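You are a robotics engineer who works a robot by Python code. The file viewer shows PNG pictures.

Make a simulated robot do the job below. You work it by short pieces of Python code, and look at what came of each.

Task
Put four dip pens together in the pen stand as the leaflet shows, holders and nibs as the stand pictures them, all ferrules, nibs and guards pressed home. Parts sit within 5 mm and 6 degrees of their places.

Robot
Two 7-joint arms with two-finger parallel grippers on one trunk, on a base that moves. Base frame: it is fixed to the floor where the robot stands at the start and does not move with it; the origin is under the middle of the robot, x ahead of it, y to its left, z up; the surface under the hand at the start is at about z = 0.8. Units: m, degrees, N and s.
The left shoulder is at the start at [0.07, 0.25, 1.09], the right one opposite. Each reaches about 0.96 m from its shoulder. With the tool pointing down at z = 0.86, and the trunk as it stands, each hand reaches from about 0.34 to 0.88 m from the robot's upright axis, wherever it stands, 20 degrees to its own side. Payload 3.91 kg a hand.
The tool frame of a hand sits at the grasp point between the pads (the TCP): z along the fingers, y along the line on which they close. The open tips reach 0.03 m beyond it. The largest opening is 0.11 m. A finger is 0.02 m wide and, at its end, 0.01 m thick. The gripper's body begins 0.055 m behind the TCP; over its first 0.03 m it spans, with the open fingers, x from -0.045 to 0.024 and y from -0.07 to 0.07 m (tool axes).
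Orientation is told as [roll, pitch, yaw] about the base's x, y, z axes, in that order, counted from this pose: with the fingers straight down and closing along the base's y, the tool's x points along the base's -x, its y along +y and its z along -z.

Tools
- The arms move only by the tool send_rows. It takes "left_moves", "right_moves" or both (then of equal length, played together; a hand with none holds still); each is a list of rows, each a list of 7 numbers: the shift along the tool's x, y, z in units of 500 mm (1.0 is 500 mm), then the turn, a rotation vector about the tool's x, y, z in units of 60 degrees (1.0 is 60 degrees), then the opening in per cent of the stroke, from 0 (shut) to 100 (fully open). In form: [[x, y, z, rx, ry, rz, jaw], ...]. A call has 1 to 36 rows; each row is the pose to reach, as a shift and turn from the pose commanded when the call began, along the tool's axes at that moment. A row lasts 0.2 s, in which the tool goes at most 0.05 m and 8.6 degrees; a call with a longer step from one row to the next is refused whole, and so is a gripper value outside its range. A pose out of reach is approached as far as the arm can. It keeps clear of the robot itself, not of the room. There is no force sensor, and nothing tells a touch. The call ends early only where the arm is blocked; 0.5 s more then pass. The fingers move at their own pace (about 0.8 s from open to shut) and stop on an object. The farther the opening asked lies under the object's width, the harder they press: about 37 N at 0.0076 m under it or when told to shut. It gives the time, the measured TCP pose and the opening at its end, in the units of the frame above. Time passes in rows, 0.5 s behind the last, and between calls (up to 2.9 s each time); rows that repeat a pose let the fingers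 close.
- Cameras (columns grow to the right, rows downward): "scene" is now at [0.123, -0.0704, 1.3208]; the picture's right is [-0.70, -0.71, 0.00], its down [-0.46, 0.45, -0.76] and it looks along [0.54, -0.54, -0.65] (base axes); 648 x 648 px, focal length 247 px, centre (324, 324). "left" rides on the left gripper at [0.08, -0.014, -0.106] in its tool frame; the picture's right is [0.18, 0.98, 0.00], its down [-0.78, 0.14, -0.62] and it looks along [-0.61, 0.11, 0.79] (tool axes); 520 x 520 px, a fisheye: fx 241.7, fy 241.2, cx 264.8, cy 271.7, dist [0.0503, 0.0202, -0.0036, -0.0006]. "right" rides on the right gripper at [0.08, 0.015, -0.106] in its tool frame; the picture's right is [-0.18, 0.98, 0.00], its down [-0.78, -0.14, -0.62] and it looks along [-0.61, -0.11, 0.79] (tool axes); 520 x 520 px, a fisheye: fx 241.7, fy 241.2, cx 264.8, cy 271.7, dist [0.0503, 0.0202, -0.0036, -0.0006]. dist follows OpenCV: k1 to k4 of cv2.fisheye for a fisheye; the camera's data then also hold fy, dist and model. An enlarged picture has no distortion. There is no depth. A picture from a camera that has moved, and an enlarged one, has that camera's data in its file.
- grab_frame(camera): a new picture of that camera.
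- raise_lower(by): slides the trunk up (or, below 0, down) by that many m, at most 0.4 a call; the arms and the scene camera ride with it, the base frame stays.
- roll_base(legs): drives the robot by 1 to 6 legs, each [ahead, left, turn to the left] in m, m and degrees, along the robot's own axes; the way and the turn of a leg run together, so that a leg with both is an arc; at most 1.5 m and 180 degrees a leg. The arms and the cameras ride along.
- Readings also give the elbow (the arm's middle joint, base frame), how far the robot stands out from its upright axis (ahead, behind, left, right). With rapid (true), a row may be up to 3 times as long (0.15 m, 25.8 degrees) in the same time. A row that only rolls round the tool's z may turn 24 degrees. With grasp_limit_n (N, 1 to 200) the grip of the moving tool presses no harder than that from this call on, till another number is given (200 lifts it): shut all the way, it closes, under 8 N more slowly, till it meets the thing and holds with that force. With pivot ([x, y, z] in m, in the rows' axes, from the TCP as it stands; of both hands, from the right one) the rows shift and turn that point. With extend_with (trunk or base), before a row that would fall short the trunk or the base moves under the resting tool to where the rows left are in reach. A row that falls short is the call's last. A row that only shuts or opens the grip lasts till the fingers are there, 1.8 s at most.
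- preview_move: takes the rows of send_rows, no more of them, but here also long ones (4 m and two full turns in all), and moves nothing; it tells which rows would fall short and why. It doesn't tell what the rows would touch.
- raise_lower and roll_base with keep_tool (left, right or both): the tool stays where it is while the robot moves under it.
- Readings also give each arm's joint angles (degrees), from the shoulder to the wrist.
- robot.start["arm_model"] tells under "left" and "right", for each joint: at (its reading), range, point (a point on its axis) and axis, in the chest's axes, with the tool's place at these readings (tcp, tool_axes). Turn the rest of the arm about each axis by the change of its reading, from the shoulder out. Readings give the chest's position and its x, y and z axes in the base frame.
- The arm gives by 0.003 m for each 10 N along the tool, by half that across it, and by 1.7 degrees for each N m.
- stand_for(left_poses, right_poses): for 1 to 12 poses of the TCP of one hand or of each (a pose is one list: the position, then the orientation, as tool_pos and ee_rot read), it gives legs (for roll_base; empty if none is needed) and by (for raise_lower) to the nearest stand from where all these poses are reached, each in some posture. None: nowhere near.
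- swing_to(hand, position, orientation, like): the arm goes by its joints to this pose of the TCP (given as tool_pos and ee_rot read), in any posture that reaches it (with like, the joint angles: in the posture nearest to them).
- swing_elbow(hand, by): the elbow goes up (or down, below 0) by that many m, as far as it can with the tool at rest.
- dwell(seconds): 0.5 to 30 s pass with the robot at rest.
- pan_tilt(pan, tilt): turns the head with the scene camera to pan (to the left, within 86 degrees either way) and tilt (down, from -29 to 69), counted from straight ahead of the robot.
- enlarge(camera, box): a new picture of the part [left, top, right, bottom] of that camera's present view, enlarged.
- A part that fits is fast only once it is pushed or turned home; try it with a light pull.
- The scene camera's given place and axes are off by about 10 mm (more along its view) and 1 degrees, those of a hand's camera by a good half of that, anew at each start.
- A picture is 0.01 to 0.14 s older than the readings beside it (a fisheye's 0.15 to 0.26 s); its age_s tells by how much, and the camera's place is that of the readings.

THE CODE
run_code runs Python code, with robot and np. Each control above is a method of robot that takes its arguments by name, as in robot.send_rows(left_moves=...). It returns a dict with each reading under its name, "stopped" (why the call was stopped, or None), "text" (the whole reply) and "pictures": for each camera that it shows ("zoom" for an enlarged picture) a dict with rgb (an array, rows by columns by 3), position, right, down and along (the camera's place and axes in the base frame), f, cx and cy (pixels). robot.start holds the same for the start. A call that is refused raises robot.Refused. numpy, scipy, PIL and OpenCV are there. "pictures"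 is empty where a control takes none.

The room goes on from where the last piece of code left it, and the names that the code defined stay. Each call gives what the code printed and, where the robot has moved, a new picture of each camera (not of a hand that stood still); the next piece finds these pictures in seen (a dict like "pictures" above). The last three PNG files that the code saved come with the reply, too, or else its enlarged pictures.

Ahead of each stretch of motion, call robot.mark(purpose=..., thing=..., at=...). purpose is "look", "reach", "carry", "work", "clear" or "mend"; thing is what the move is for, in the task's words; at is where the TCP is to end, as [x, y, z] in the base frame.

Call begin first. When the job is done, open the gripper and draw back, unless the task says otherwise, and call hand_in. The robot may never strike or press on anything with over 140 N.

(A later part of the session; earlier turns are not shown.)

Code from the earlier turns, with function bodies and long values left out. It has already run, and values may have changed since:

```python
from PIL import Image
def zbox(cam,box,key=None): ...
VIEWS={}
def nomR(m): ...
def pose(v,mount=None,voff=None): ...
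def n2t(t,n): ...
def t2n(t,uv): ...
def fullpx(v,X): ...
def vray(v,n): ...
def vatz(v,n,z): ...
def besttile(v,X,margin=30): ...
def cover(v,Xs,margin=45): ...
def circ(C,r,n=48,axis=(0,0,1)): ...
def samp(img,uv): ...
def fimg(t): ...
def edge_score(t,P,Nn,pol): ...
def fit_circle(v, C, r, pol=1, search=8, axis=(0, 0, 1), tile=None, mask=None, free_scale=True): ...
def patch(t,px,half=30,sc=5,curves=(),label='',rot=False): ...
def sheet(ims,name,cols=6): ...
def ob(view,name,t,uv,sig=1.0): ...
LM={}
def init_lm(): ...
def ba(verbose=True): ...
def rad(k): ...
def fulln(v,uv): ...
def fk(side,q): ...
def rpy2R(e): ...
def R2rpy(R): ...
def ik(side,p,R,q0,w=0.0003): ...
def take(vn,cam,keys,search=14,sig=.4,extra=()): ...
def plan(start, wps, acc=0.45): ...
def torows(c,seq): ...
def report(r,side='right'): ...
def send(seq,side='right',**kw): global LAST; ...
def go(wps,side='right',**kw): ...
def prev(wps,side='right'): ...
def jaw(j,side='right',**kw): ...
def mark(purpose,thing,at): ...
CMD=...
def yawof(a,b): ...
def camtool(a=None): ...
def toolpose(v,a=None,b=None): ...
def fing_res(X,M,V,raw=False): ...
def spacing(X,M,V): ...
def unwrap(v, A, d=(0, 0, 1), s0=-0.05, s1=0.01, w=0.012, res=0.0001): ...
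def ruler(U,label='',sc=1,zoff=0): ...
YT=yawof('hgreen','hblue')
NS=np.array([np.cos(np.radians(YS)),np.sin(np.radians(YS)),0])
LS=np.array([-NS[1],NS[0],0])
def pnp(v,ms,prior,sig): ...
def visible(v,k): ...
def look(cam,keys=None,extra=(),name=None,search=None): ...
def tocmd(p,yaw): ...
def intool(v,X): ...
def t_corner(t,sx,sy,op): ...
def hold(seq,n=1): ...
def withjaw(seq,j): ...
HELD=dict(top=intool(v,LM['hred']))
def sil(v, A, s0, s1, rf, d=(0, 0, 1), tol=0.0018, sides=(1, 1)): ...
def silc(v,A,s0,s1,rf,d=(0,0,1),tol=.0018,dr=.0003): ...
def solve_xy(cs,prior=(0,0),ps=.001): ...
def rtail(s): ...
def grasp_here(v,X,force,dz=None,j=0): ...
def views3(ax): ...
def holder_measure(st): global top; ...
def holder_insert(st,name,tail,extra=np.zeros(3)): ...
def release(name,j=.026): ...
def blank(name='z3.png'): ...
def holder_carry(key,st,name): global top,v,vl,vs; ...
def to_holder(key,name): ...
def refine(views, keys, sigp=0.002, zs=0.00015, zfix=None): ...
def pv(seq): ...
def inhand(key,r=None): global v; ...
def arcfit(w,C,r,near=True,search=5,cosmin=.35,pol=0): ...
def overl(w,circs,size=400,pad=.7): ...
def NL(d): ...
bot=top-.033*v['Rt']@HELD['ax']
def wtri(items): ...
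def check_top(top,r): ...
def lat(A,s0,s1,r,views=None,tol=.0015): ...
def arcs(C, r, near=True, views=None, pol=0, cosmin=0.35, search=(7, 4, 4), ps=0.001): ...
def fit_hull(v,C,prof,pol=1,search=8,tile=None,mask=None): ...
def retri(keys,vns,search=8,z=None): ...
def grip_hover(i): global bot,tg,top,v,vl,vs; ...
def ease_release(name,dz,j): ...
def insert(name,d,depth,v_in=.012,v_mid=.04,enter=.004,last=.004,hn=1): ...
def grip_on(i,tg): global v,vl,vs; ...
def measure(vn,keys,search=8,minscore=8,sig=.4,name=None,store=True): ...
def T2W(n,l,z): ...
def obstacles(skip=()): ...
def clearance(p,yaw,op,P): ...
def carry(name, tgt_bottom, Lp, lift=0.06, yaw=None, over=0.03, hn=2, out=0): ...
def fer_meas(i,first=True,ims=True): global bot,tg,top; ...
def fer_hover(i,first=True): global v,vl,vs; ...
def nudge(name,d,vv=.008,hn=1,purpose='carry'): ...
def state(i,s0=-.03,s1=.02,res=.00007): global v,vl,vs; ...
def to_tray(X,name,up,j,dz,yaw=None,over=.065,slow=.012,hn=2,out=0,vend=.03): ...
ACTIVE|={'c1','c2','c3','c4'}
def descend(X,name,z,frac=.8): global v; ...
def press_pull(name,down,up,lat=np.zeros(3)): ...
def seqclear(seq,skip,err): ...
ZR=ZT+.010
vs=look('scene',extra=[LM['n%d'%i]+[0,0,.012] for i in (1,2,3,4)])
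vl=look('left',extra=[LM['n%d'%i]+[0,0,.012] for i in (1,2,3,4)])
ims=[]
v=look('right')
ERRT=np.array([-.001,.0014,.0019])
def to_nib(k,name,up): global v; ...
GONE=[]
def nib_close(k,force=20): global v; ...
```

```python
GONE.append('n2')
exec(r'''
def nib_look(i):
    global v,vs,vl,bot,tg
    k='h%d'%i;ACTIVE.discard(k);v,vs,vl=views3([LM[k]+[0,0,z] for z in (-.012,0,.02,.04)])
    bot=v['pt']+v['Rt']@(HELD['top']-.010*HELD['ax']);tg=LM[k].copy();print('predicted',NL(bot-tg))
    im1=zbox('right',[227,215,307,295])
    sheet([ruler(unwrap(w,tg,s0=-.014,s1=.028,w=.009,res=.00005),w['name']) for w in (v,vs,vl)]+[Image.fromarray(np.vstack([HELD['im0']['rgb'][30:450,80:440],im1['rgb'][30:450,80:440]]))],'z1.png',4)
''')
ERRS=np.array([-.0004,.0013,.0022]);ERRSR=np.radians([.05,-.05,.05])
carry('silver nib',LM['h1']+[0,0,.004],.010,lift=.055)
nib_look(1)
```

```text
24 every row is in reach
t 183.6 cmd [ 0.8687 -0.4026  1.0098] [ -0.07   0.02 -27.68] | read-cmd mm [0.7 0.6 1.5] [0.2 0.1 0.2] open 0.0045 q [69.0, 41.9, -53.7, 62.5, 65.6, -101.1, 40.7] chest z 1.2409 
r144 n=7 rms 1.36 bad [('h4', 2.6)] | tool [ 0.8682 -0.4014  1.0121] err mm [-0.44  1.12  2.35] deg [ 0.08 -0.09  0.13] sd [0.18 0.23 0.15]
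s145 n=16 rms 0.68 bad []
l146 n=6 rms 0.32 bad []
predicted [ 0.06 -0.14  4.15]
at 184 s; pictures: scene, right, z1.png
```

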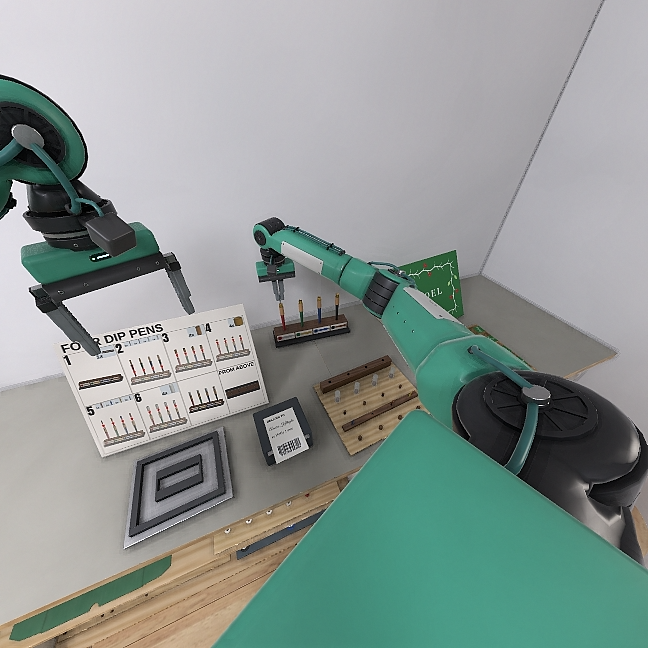

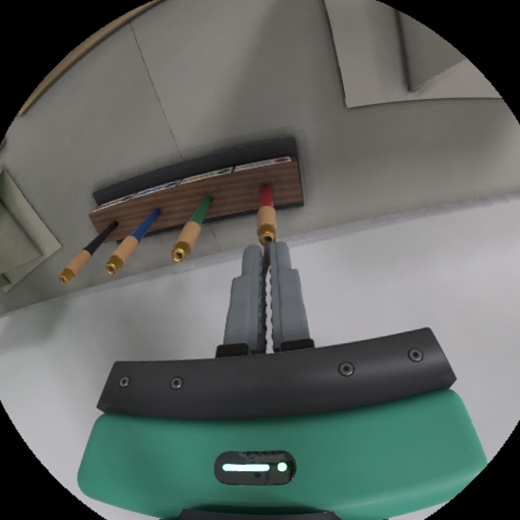

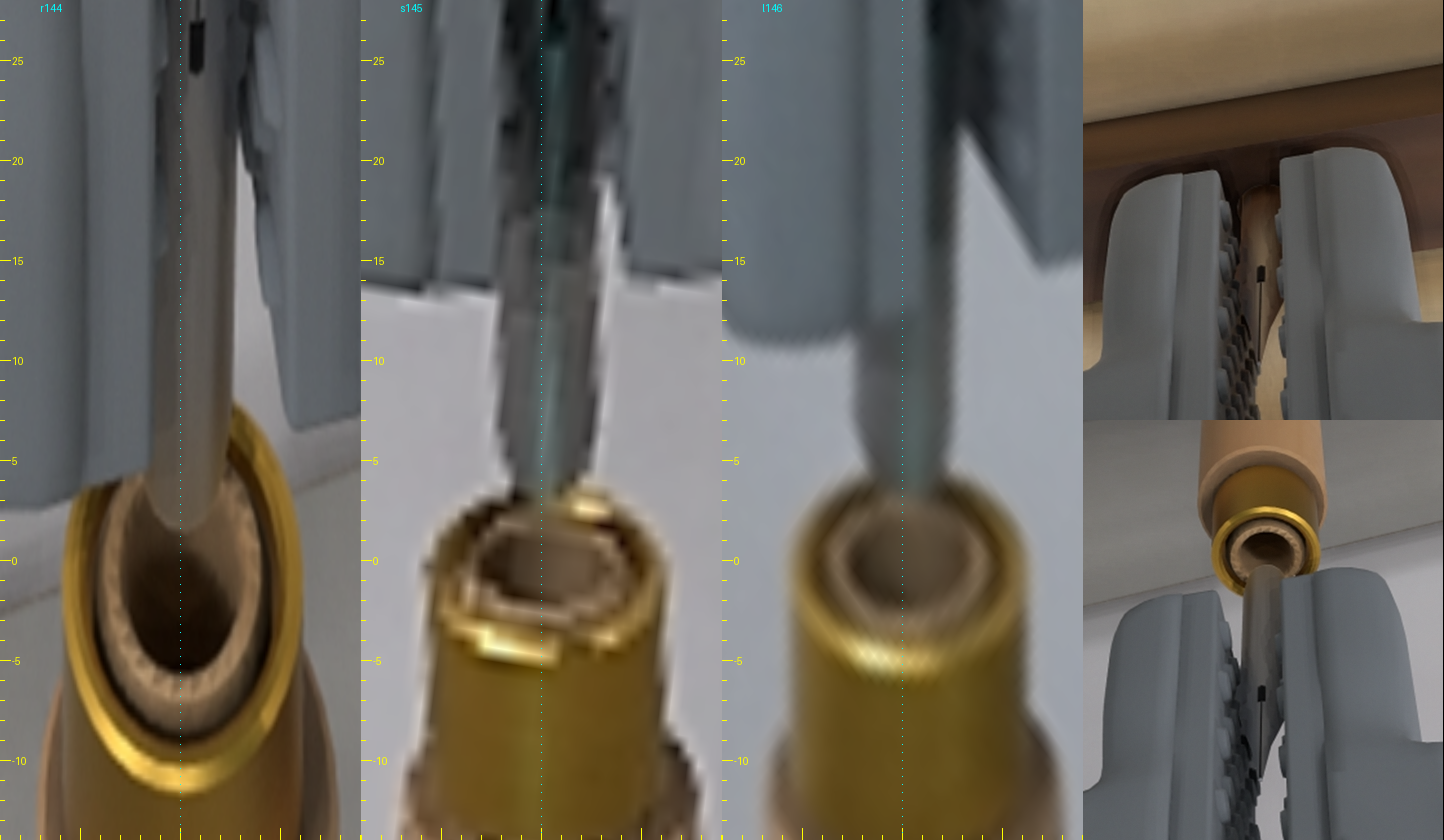

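```python
insert('silver nib',-.0002*NS-[0,0,.0041],.010,v_in=.008,v_mid=.012,hn=1)
state(1,s0=-.015,s1=.035)
```

```text
t 185.5 cmd [ 0.8685 -0.4025  0.9957] [ -0.07   0.02 -27.68] | read-cmd mm [1.1 1.9 1.5] [ 0.1 -0.   0.1] open 0.0045 q [67.8, 41.8, -53.7, 62.2, 65.3, -99.8, 40.5] chest z 1.2409 
r147 n=7 rms 0.89 bad [] | tool [ 0.868  -0.4021  0.999 ] err mm [-0.47  0.35  3.35] deg [ 0.06 -0.09  0.11] sd [0.15 0.2  0.11]
s148 n=17 rms 0.60 bad []
l149 n=6 rms 0.28 bad []
held top (if not slipped) [ 0.22 -0.88  1.05]
at 186 s; pictures: scene, right, z1.png
```

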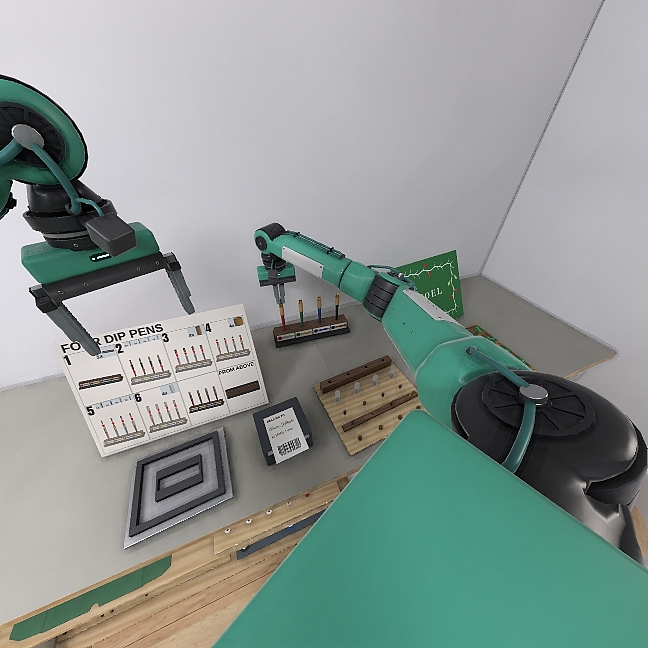

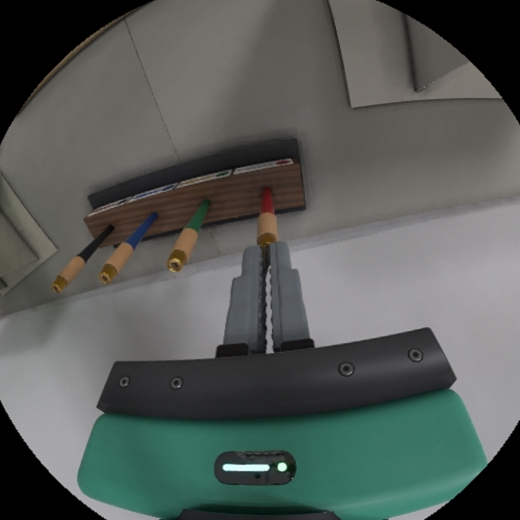

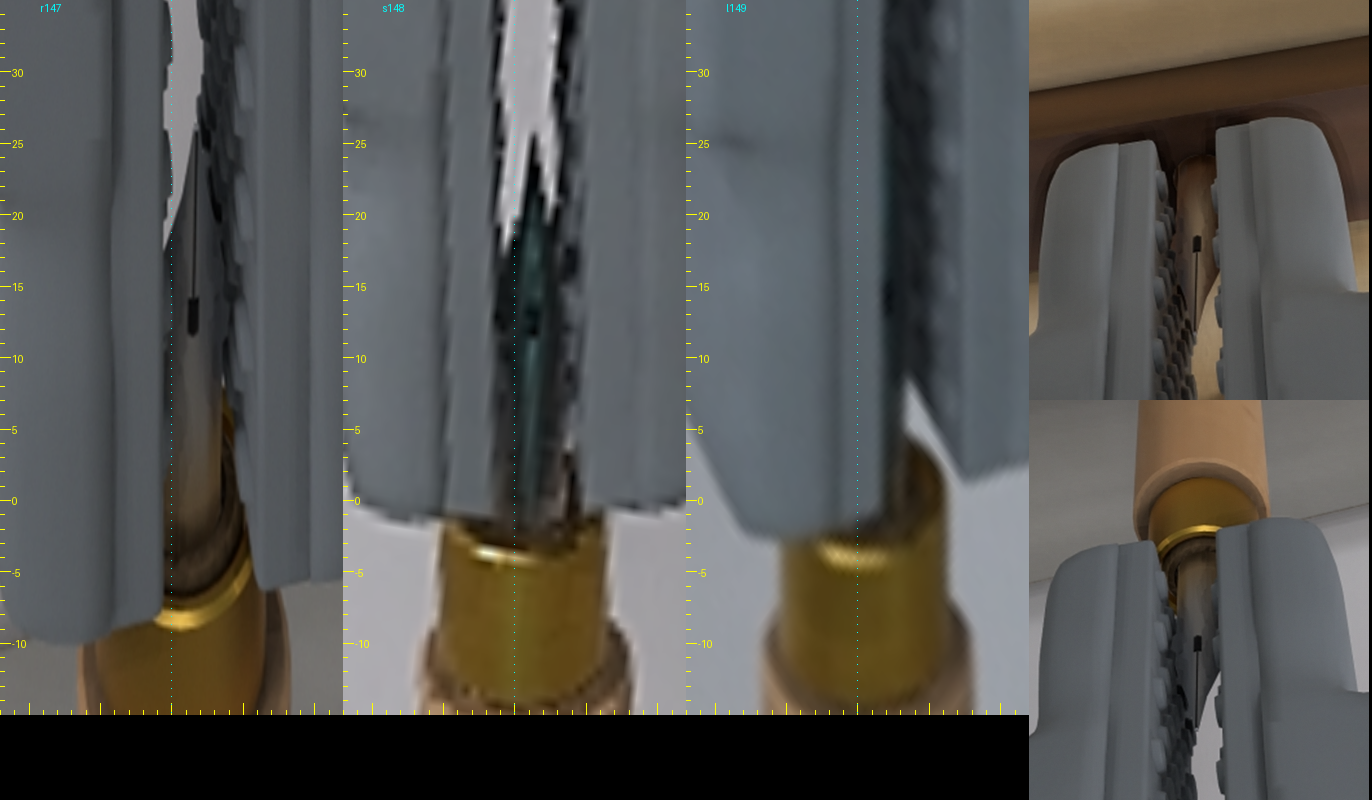

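```python
Z0=CMD['right']['p'].copy()
nudge('silver nib',np.array([0,0,-.0055])+.0004*LS,vv=.01,hn=2,purpose='work')
state(1,s0=-.015,s1=.035)
```

```text
t 186.6 cmd [ 0.8687 -0.4021  0.9902] [ -0.07   0.02 -27.68] | read-cmd mm [-1.   3.2  7.1] [ 0.1 -0.   0.2] open 0.0045 q [67.6, 41.7, -53.6, 62.3, 65.2, -99.6, 40.6] chest z 1.2411 
r150 n=7 rms 1.13 bad [] | tool [ 0.8672 -0.4003  0.9972] err mm [-1.53  1.83  6.98] deg [ 0.09 -0.25  0.12] sd [0.16 0.2  0.12]
s151 n=17 rms 0.56 bad []
l152 n=7 rms 0.79 bad []
held top (if not slipped) [-1.32  0.4  -0.82]
at 187 s; pictures: scene, z1.png
```

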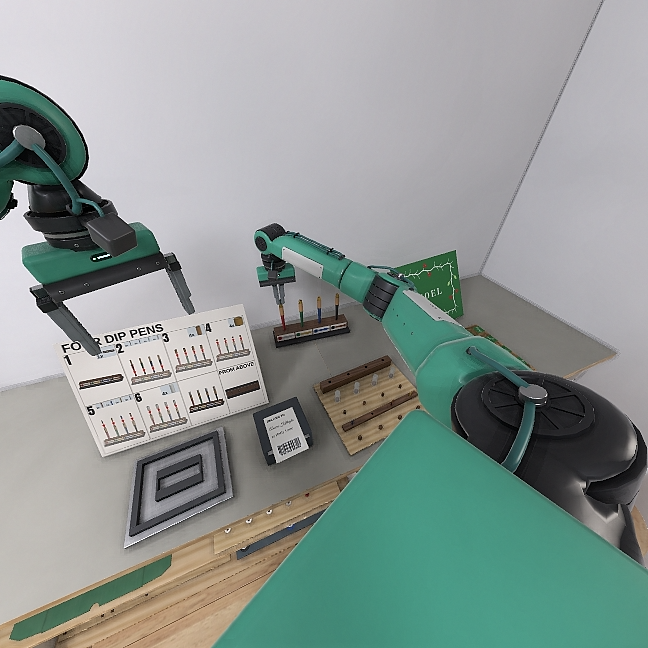

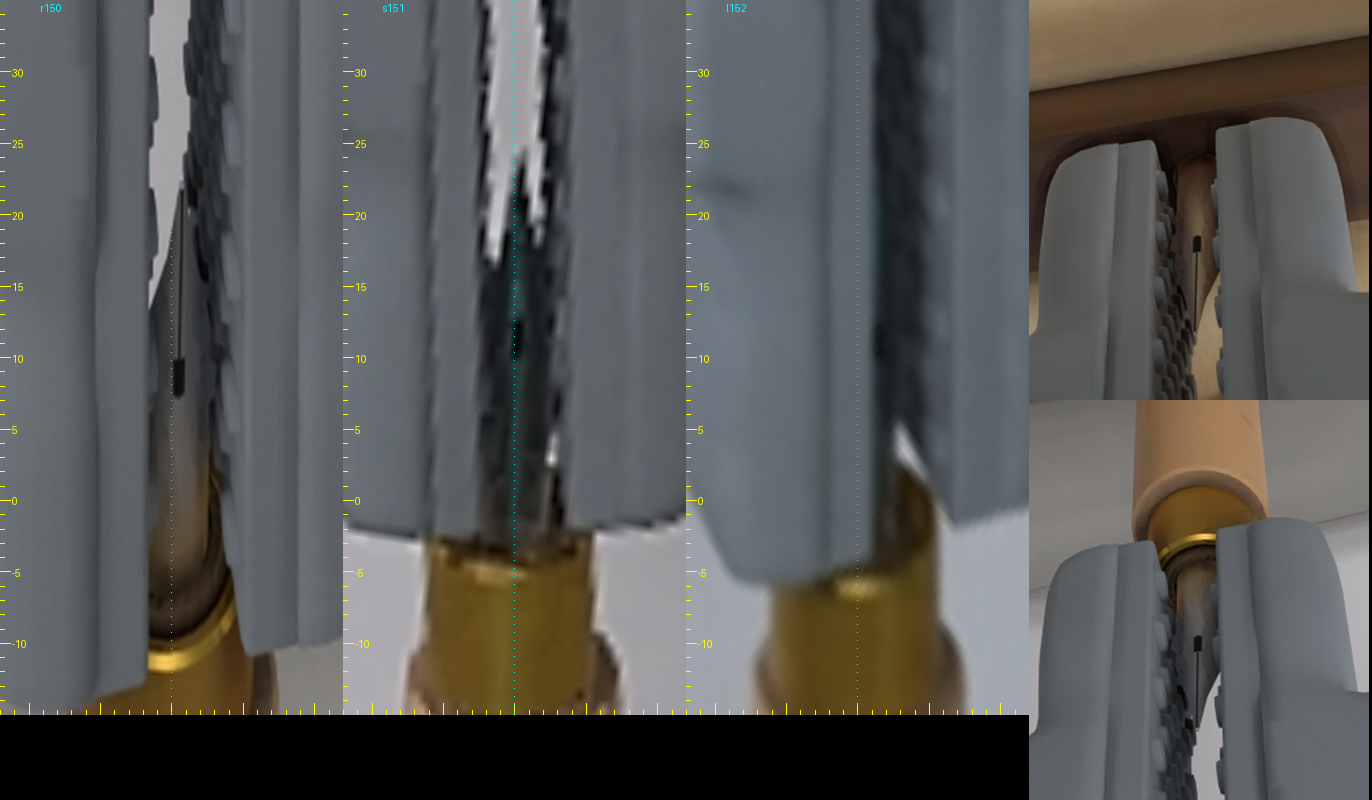

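```python
nudge('silver nib',np.array([0,0,.009]),vv=.02,hn=1,purpose='work')
state(1,s0=-.055,s1=.035,res=.0001)
```

```text
t 187.6 cmd [ 0.8687 -0.4021  0.9992] [ -0.07   0.02 -27.68] | read-cmd mm [-0.5  0.8  0.8] [0.1 0.1 0.2] open 0.0045 q [68.0, 41.8, -53.5, 62.4, 65.3, -100.2, 40.6] chest z 1.2403 
r153 n=7 rms 1.04 bad [] | tool [ 0.8678 -0.4013  1.0002] err mm [-0.92  0.83  1.02] deg [ 0.09 -0.04  0.11] sd [0.17 0.21 0.13]
s154 n=16 rms 0.56 bad []
l155 n=6 rms 0.46 bad []
held top (if not slipped) [-0.44 -0.26  2.22]
at 188 s; pictures: scene, right, z1.png
```

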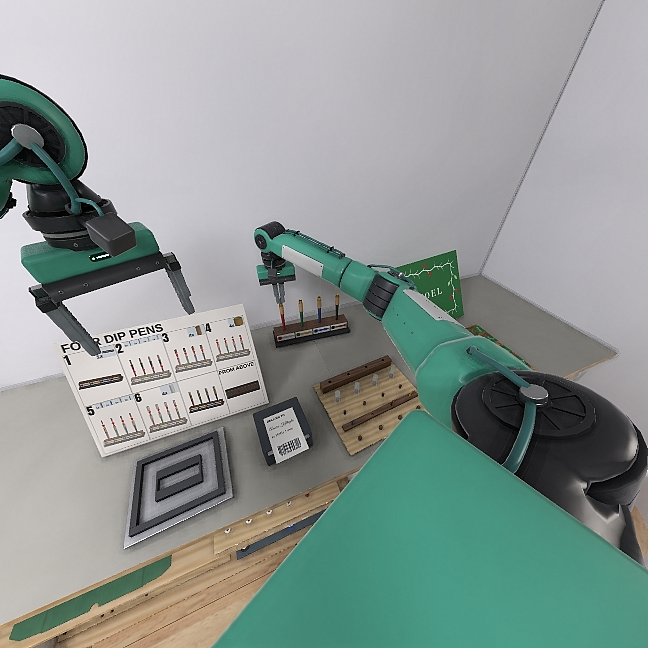

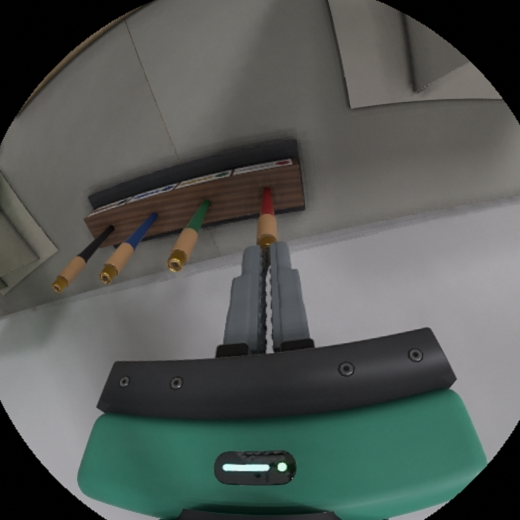

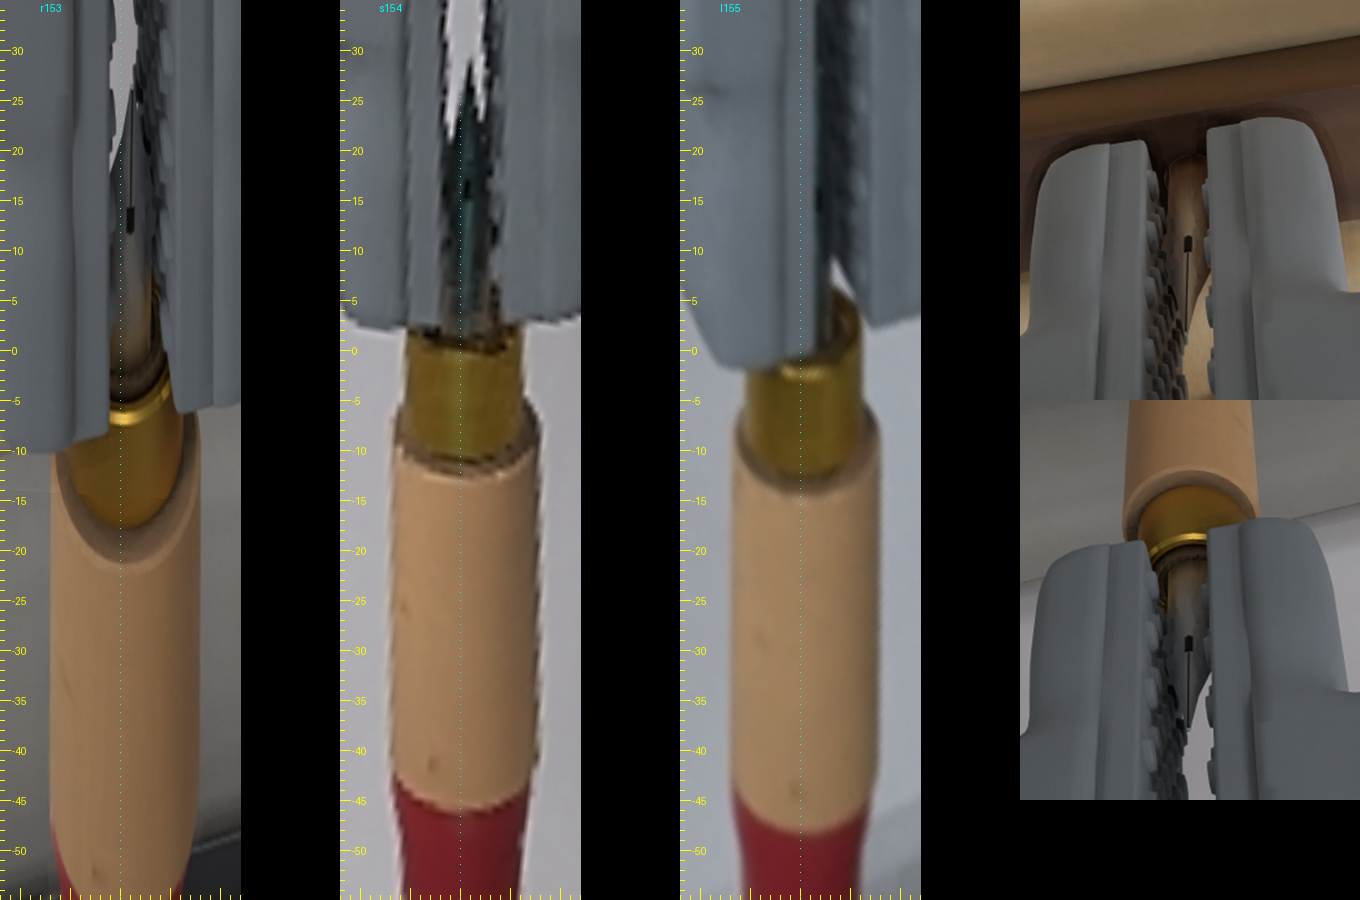

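```python
ease_release('silver nib',.004,.017)
to_nib('n4','gold nib',.035)
```

```text
t 188.6 cmd [ 0.8687 -0.4021  0.9952] [ -0.07   0.02 -27.68] | read-cmd mm [-0.7  1.   2. ] [0.2 0.1 0.2] open 0.0173 q [67.7, 41.7, -53.5, 62.2, 65.2, -99.9, 40.5] chest z 1.2403 
23 every row is in reach
least clearance 6.0 [ 0.3992 -0.5012  0.854 ]
t 193.3 cmd [ 0.4002 -0.5026  0.8521] [ -0.06   0.03 -18.21] | read-cmd mm [-0.4  3.   1.3] [ 0.2 -0.  -0.1] open 0.0173 q [29.4, 105.6, -79.0, 124.4, 70.9, -42.7, 47.3] chest z 1.2404 
r156 n=6 rms 0.39 bad [] | tool [ 0.3992 -0.5008  0.8537] err mm [-0.97  1.78  1.56] deg [ 0.09 -0.11 -0.05] sd [0.25 0.24 0.24]
[-0.0613 -0.4039 35.6572]
at 193 s; pictures: scene, right, z1.png
```

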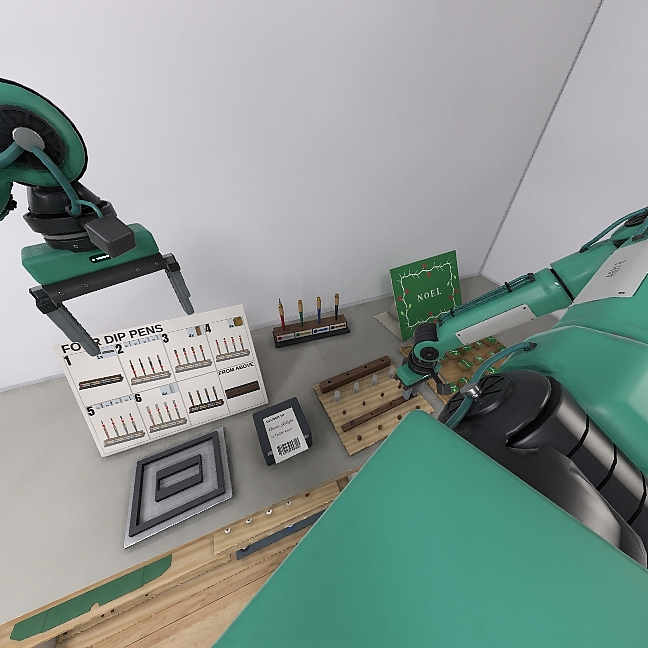

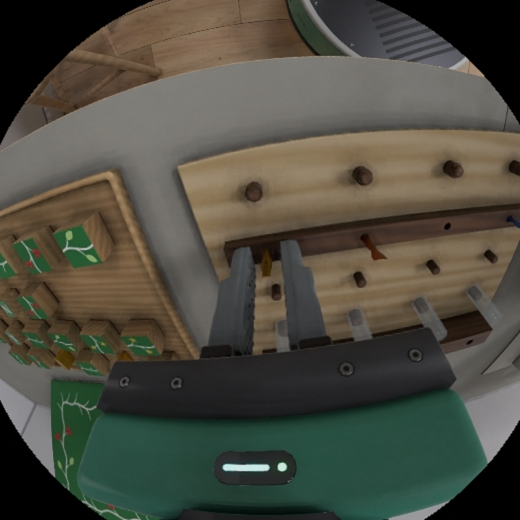

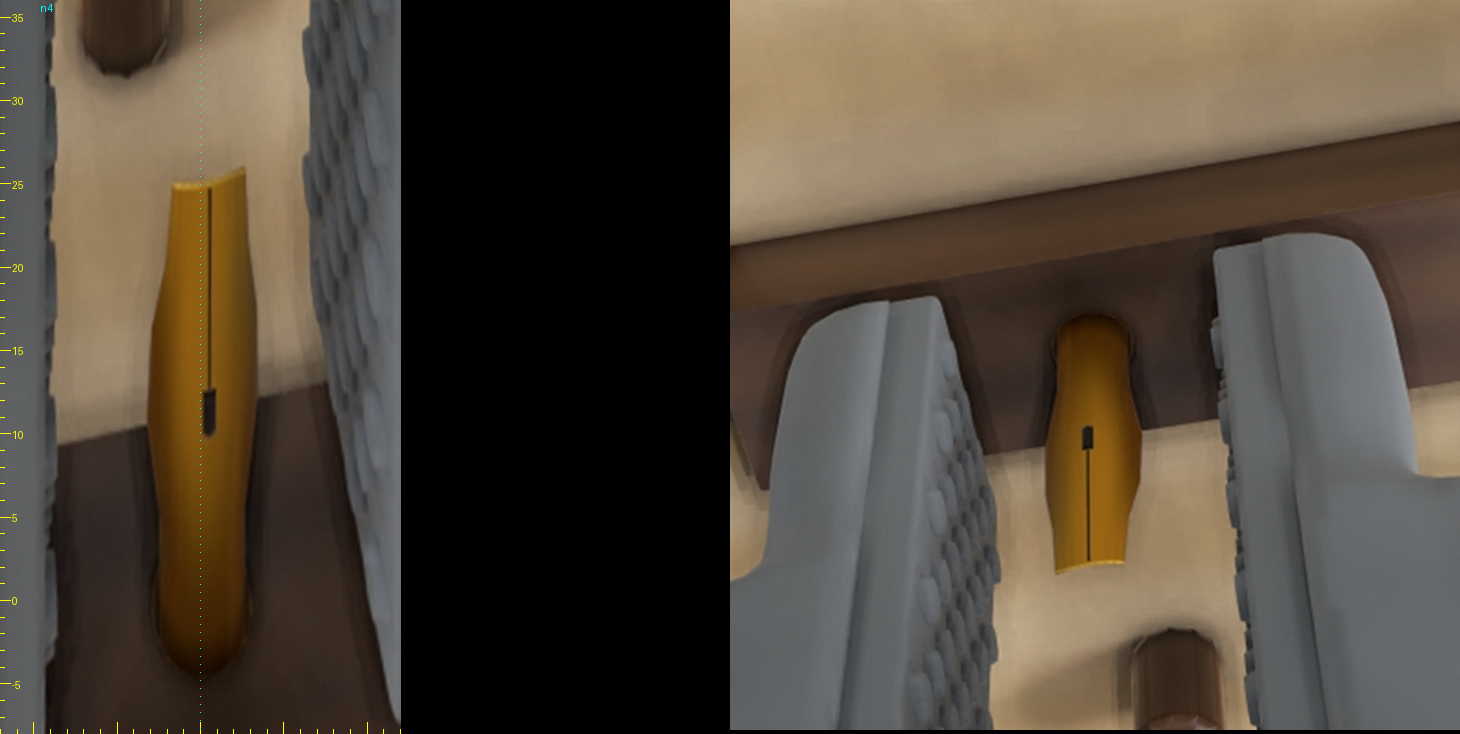

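```python
nib_close('n4')
```

```text
t 194.3 cmd [ 0.4002 -0.5026  0.8521] [ -0.06   0.03 -18.21] | read-cmd mm [-0.3  2.   1.8] [ 0.2  0.1 -0.1] open 0.0044 q [29.4, 105.7, -78.9, 124.4, 71.4, -42.8, 46.9] chest z 1.2405 
r157 n=5 rms 0.47 bad [] | tool [ 0.3992 -0.5008  0.8545] err mm [-0.99  1.73  2.36] deg [ 0.13 -0.08 -0.07] sd [0.26 0.25 0.31]
[-0.098  -0.3678 36.4619]
at 194 s; pictures: scene, right, z1.png
```

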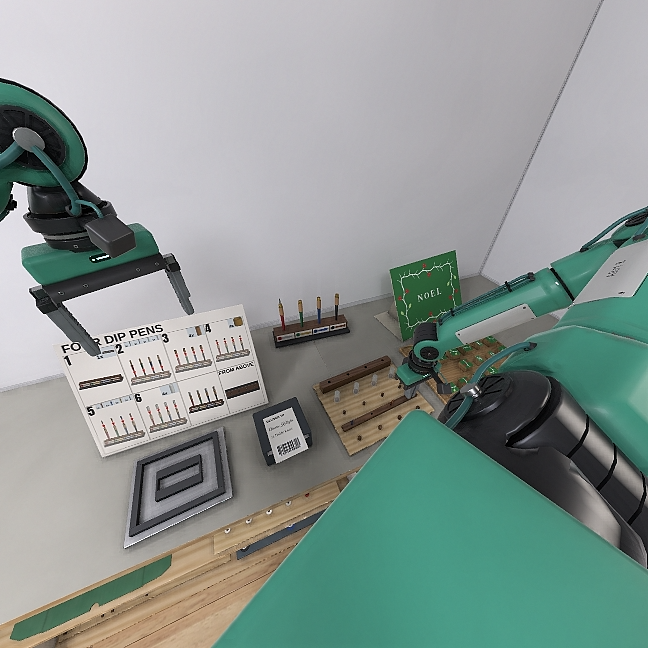

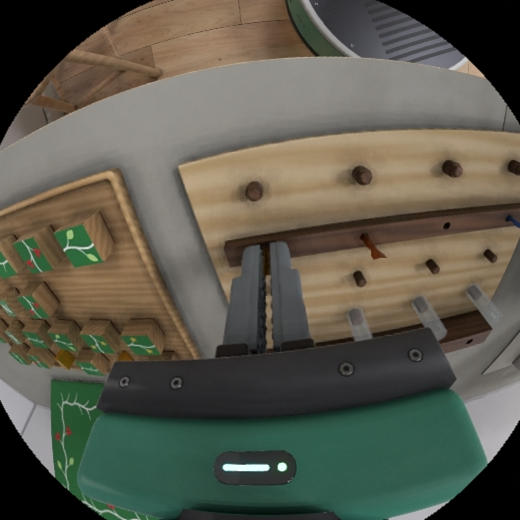

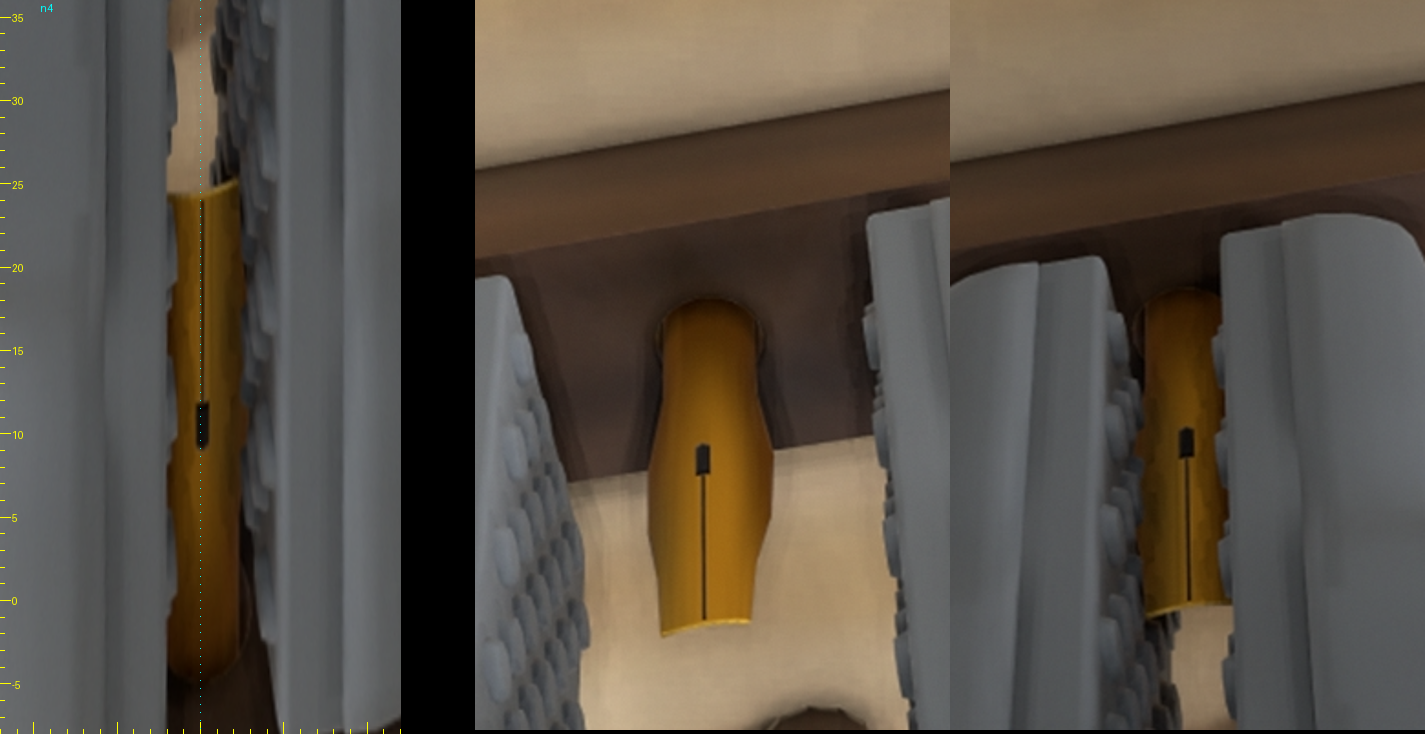

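```python
GONE.append('n4');HELD['top'][1]=.00005;HELD['top'][0]+=.0003
ERRS=np.array([-.0008,.001,.0024])
carry('gold nib',LM['h2']+[0,0,.004],.010,lift=.055)
nib_look(2)
```

```text
24 every row is in reach
t 199.2 cmd [ 0.8373 -0.4624  1.0099] [ -0.07   0.02 -27.68] | read-cmd mm [0.9 0.8 3. ] [0.1 0.1 0.1] open 0.0048 q [67.1, 48.8, -52.5, 65.3, 67.6, -101.0, 36.9] chest z 1.239 
r158 n=6 rms 1.48 bad [('h3', 2.6)] | tool [ 0.837  -0.4619  1.0127] err mm [-0.32  0.48  2.8 ] deg [-0.08 -0.    0.1 ] sd [0.22 0.35 0.13]
s159 n=16 rms 0.57 bad []
l160 n=6 rms 0.47 bad []
predicted [ 0.69 -0.35  4.4 ]
at 199 s; pictures: scene, right, z1.png
```

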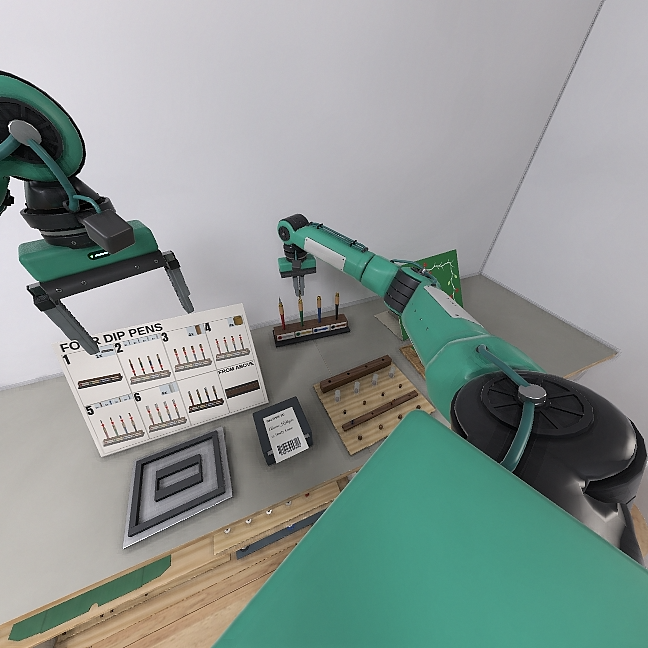

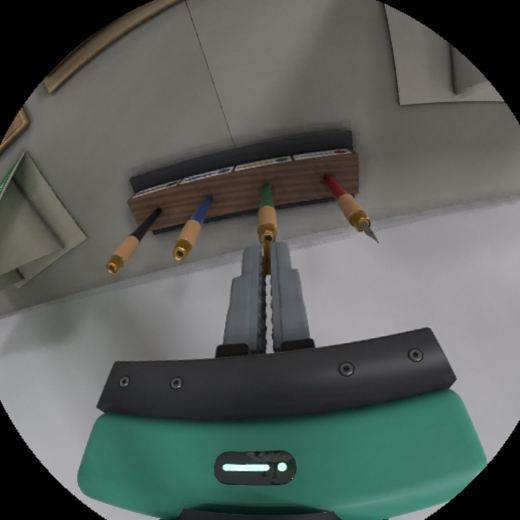

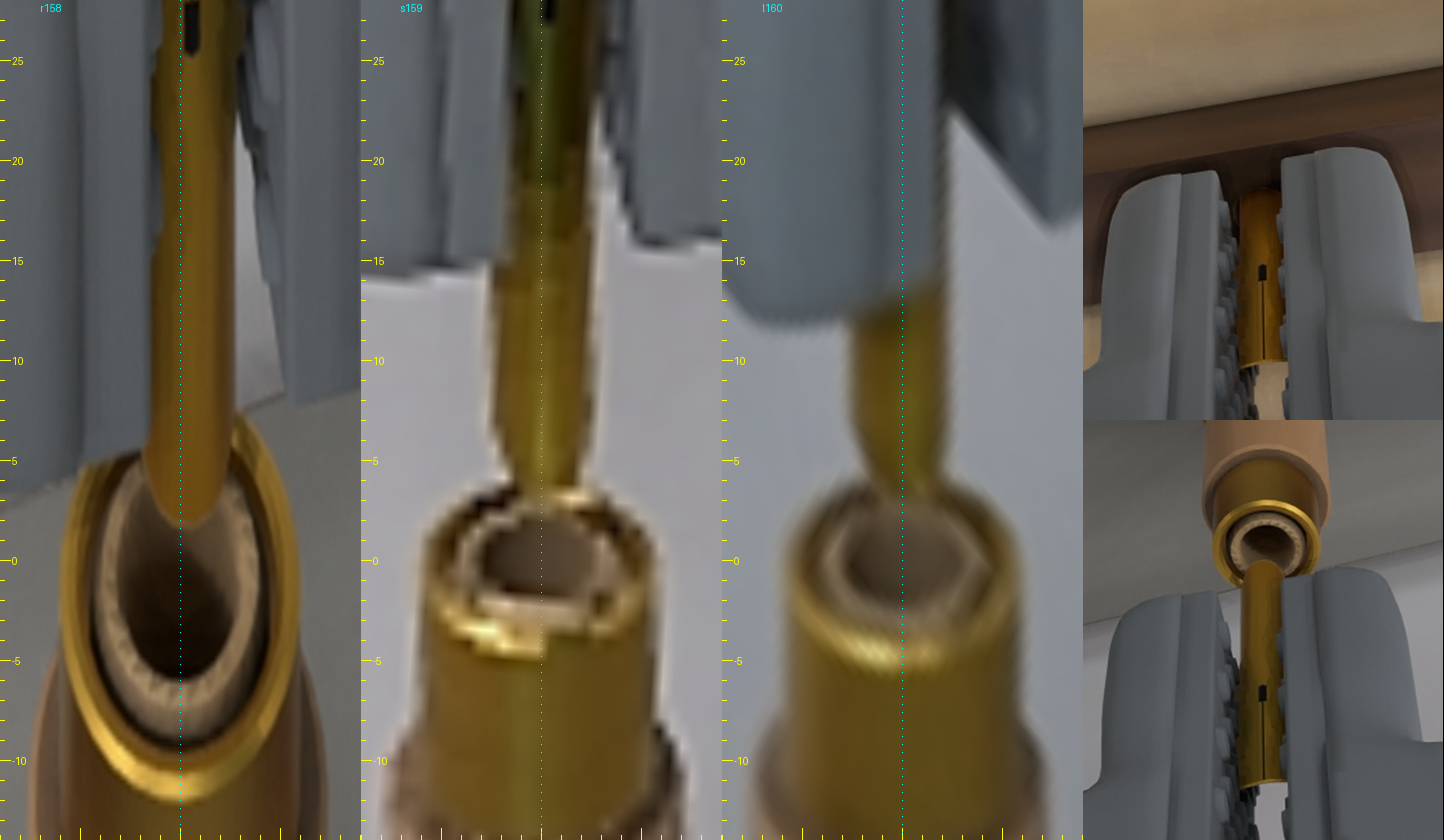

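```python
insert('gold nib',-.0003*NS+.00015*LS-[0,0,.0042],.0105,v_in=.008,v_mid=.012,hn=1)
state(2,s0=-.015,s1=.035)
```

```text
t 201.4 cmd [ 0.8371 -0.4621  0.9952] [ -0.07   0.02 -27.68] | read-cmd mm [-0.1  2.7  2. ] [0.1 0.1 0.1] open 0.0048 q [65.7, 48.8, -52.4, 65.4, 67.4, -99.7, 37.0] chest z 1.2391 
r161 n=6 rms 1.13 bad [] | tool [ 0.8359 -0.4613  0.9981] err mm [-1.22  0.8   2.9 ] deg [-0.07  0.04  0.1 ] sd [0.19 0.31 0.11]
s162 n=16 rms 0.47 bad []
l163 n=7 rms 0.65 bad []
held top (if not slipped) [-0.59 -0.3  -0.2 ]
at 201 s; pictures: scene, right, z1.png
```

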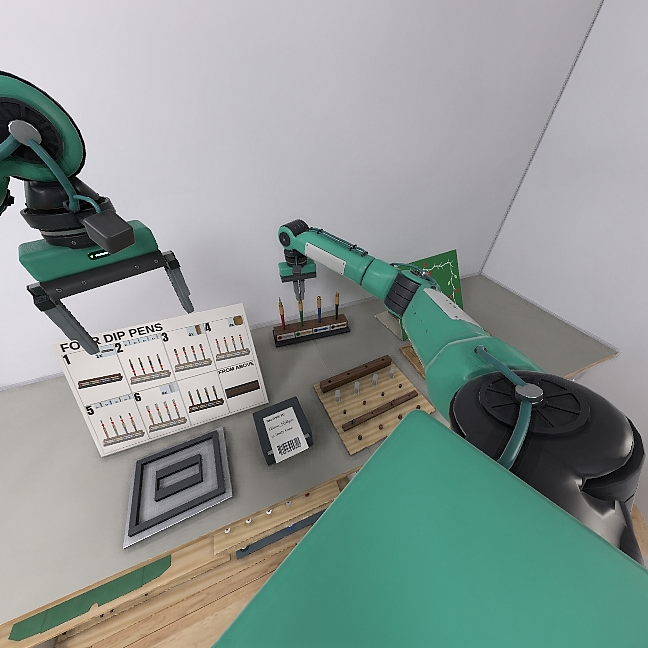

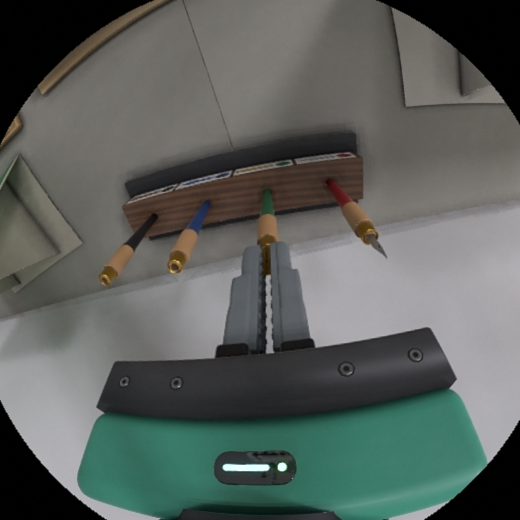

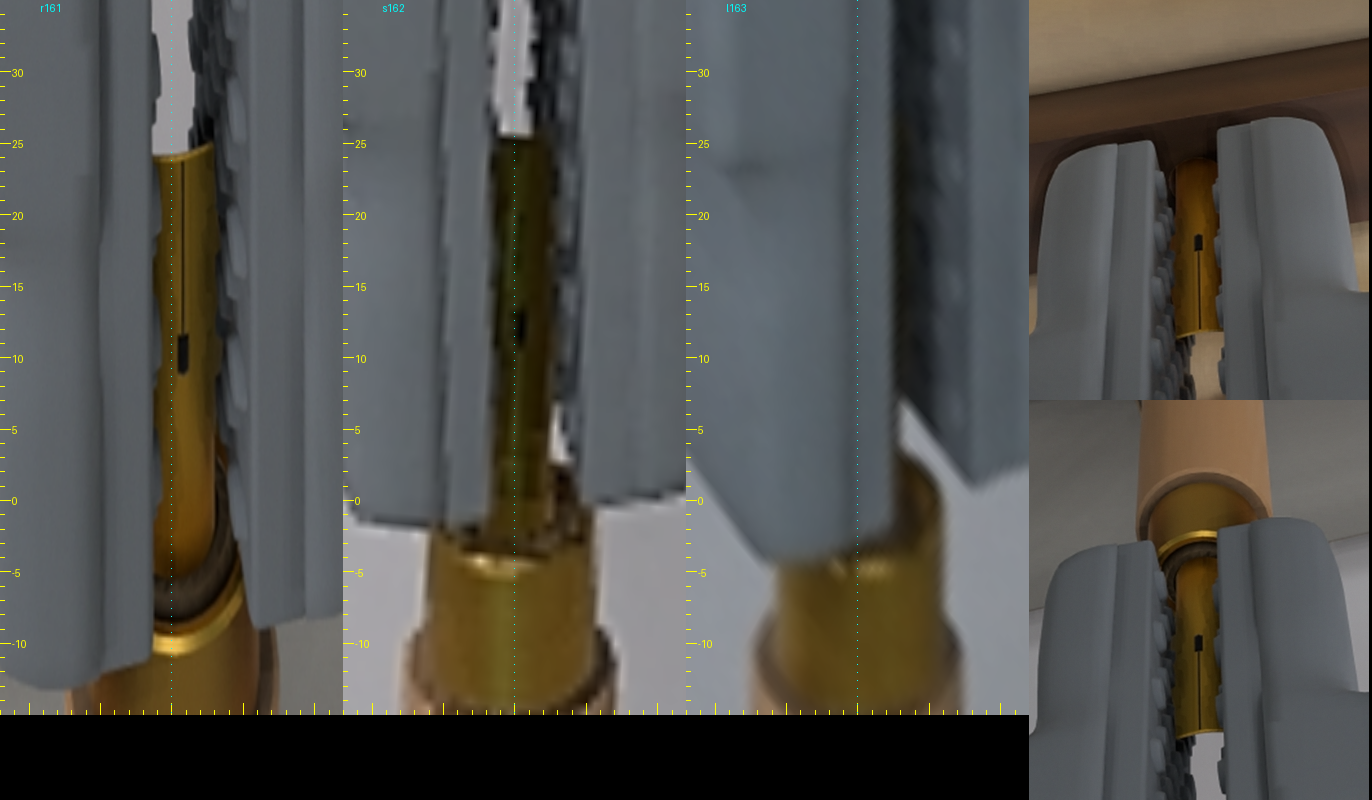

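```python
press_pull('gold nib',.0053,.004,lat=.0004*NS)
state(2,s0=-.055,s1=.035,res=.0001)
```

```text
t 203.4 cmd [ 0.8374 -0.4623  0.9992] [ -0.07   0.02 -27.68] | read-cmd mm [-0.5  0.2  1. ] [0.1 0.1 0.1] open 0.0048 q [65.9, 48.7, -52.2, 65.3, 67.3, -100.0, 36.8] chest z 1.2389 
r164 n=6 rms 1.04 bad [] | tool [ 0.8364 -0.4616  0.9999] err mm [-1.09  0.75  0.69] deg [-0.04  0.02  0.11] sd [0.18 0.29 0.11]
s165 n=16 rms 0.51 bad []
l166 n=7 rms 0.61 bad []
held top (if not slipped) [-0.06 -0.26  1.59]
at 203 s; pictures: scene, z1.png
```

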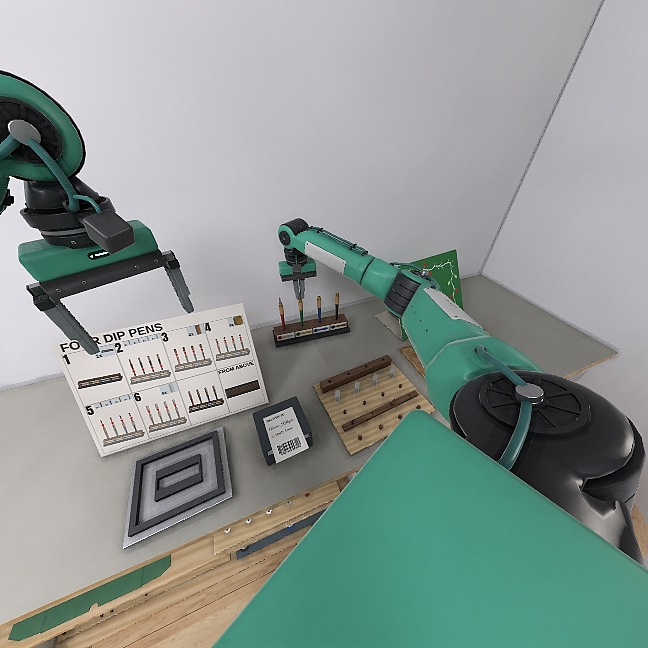

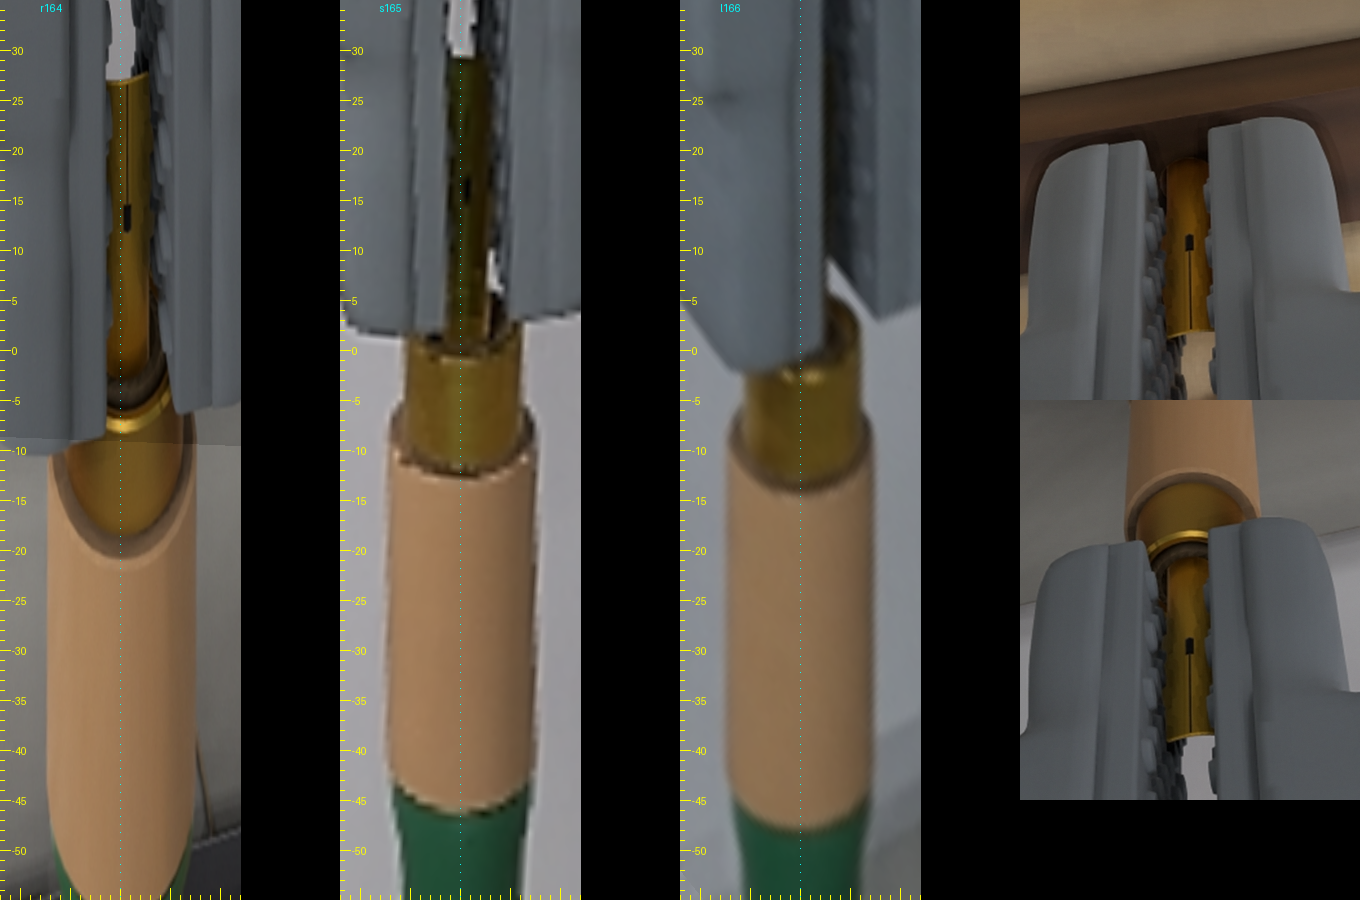

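```python
ease_release('gold nib',.004,.017)
to_nib('n1','blue nib',.035)
```

```text
t 204.7 cmd [ 0.8374 -0.4623  0.9952] [ -0.07   0.02 -27.68] | read-cmd mm [1.4 1.5 1.1] [0.1 0.2 0.1] open 0.0167 q [65.7, 48.6, -52.3, 65.0, 67.2, -99.7, 36.7] chest z 1.239 
21 every row is in reach
least clearance 6.0 [ 0.46   -0.3159  0.854 ]
t 209.0 cmd [ 0.461  -0.3173  0.8521] [ -0.06   0.03 -18.21] | read-cmd mm [-0.7  1.6  1.8] [-0.  -0.1 -0.2] open 0.0167 q [23.7, 80.1, -60.2, 135.4, 56.3, -72.7, 76.1] chest z 1.2401 
r167 n=7 rms 0.40 bad [] | tool [ 0.4601 -0.3163  0.8547] err mm [-0.9   0.99  2.55] deg [-0.07 -0.13 -0.13] sd [0.29 0.15 0.22]
[ 0.2997  0.408  36.6478]
at 209 s; pictures: scene, right, z1.png
```

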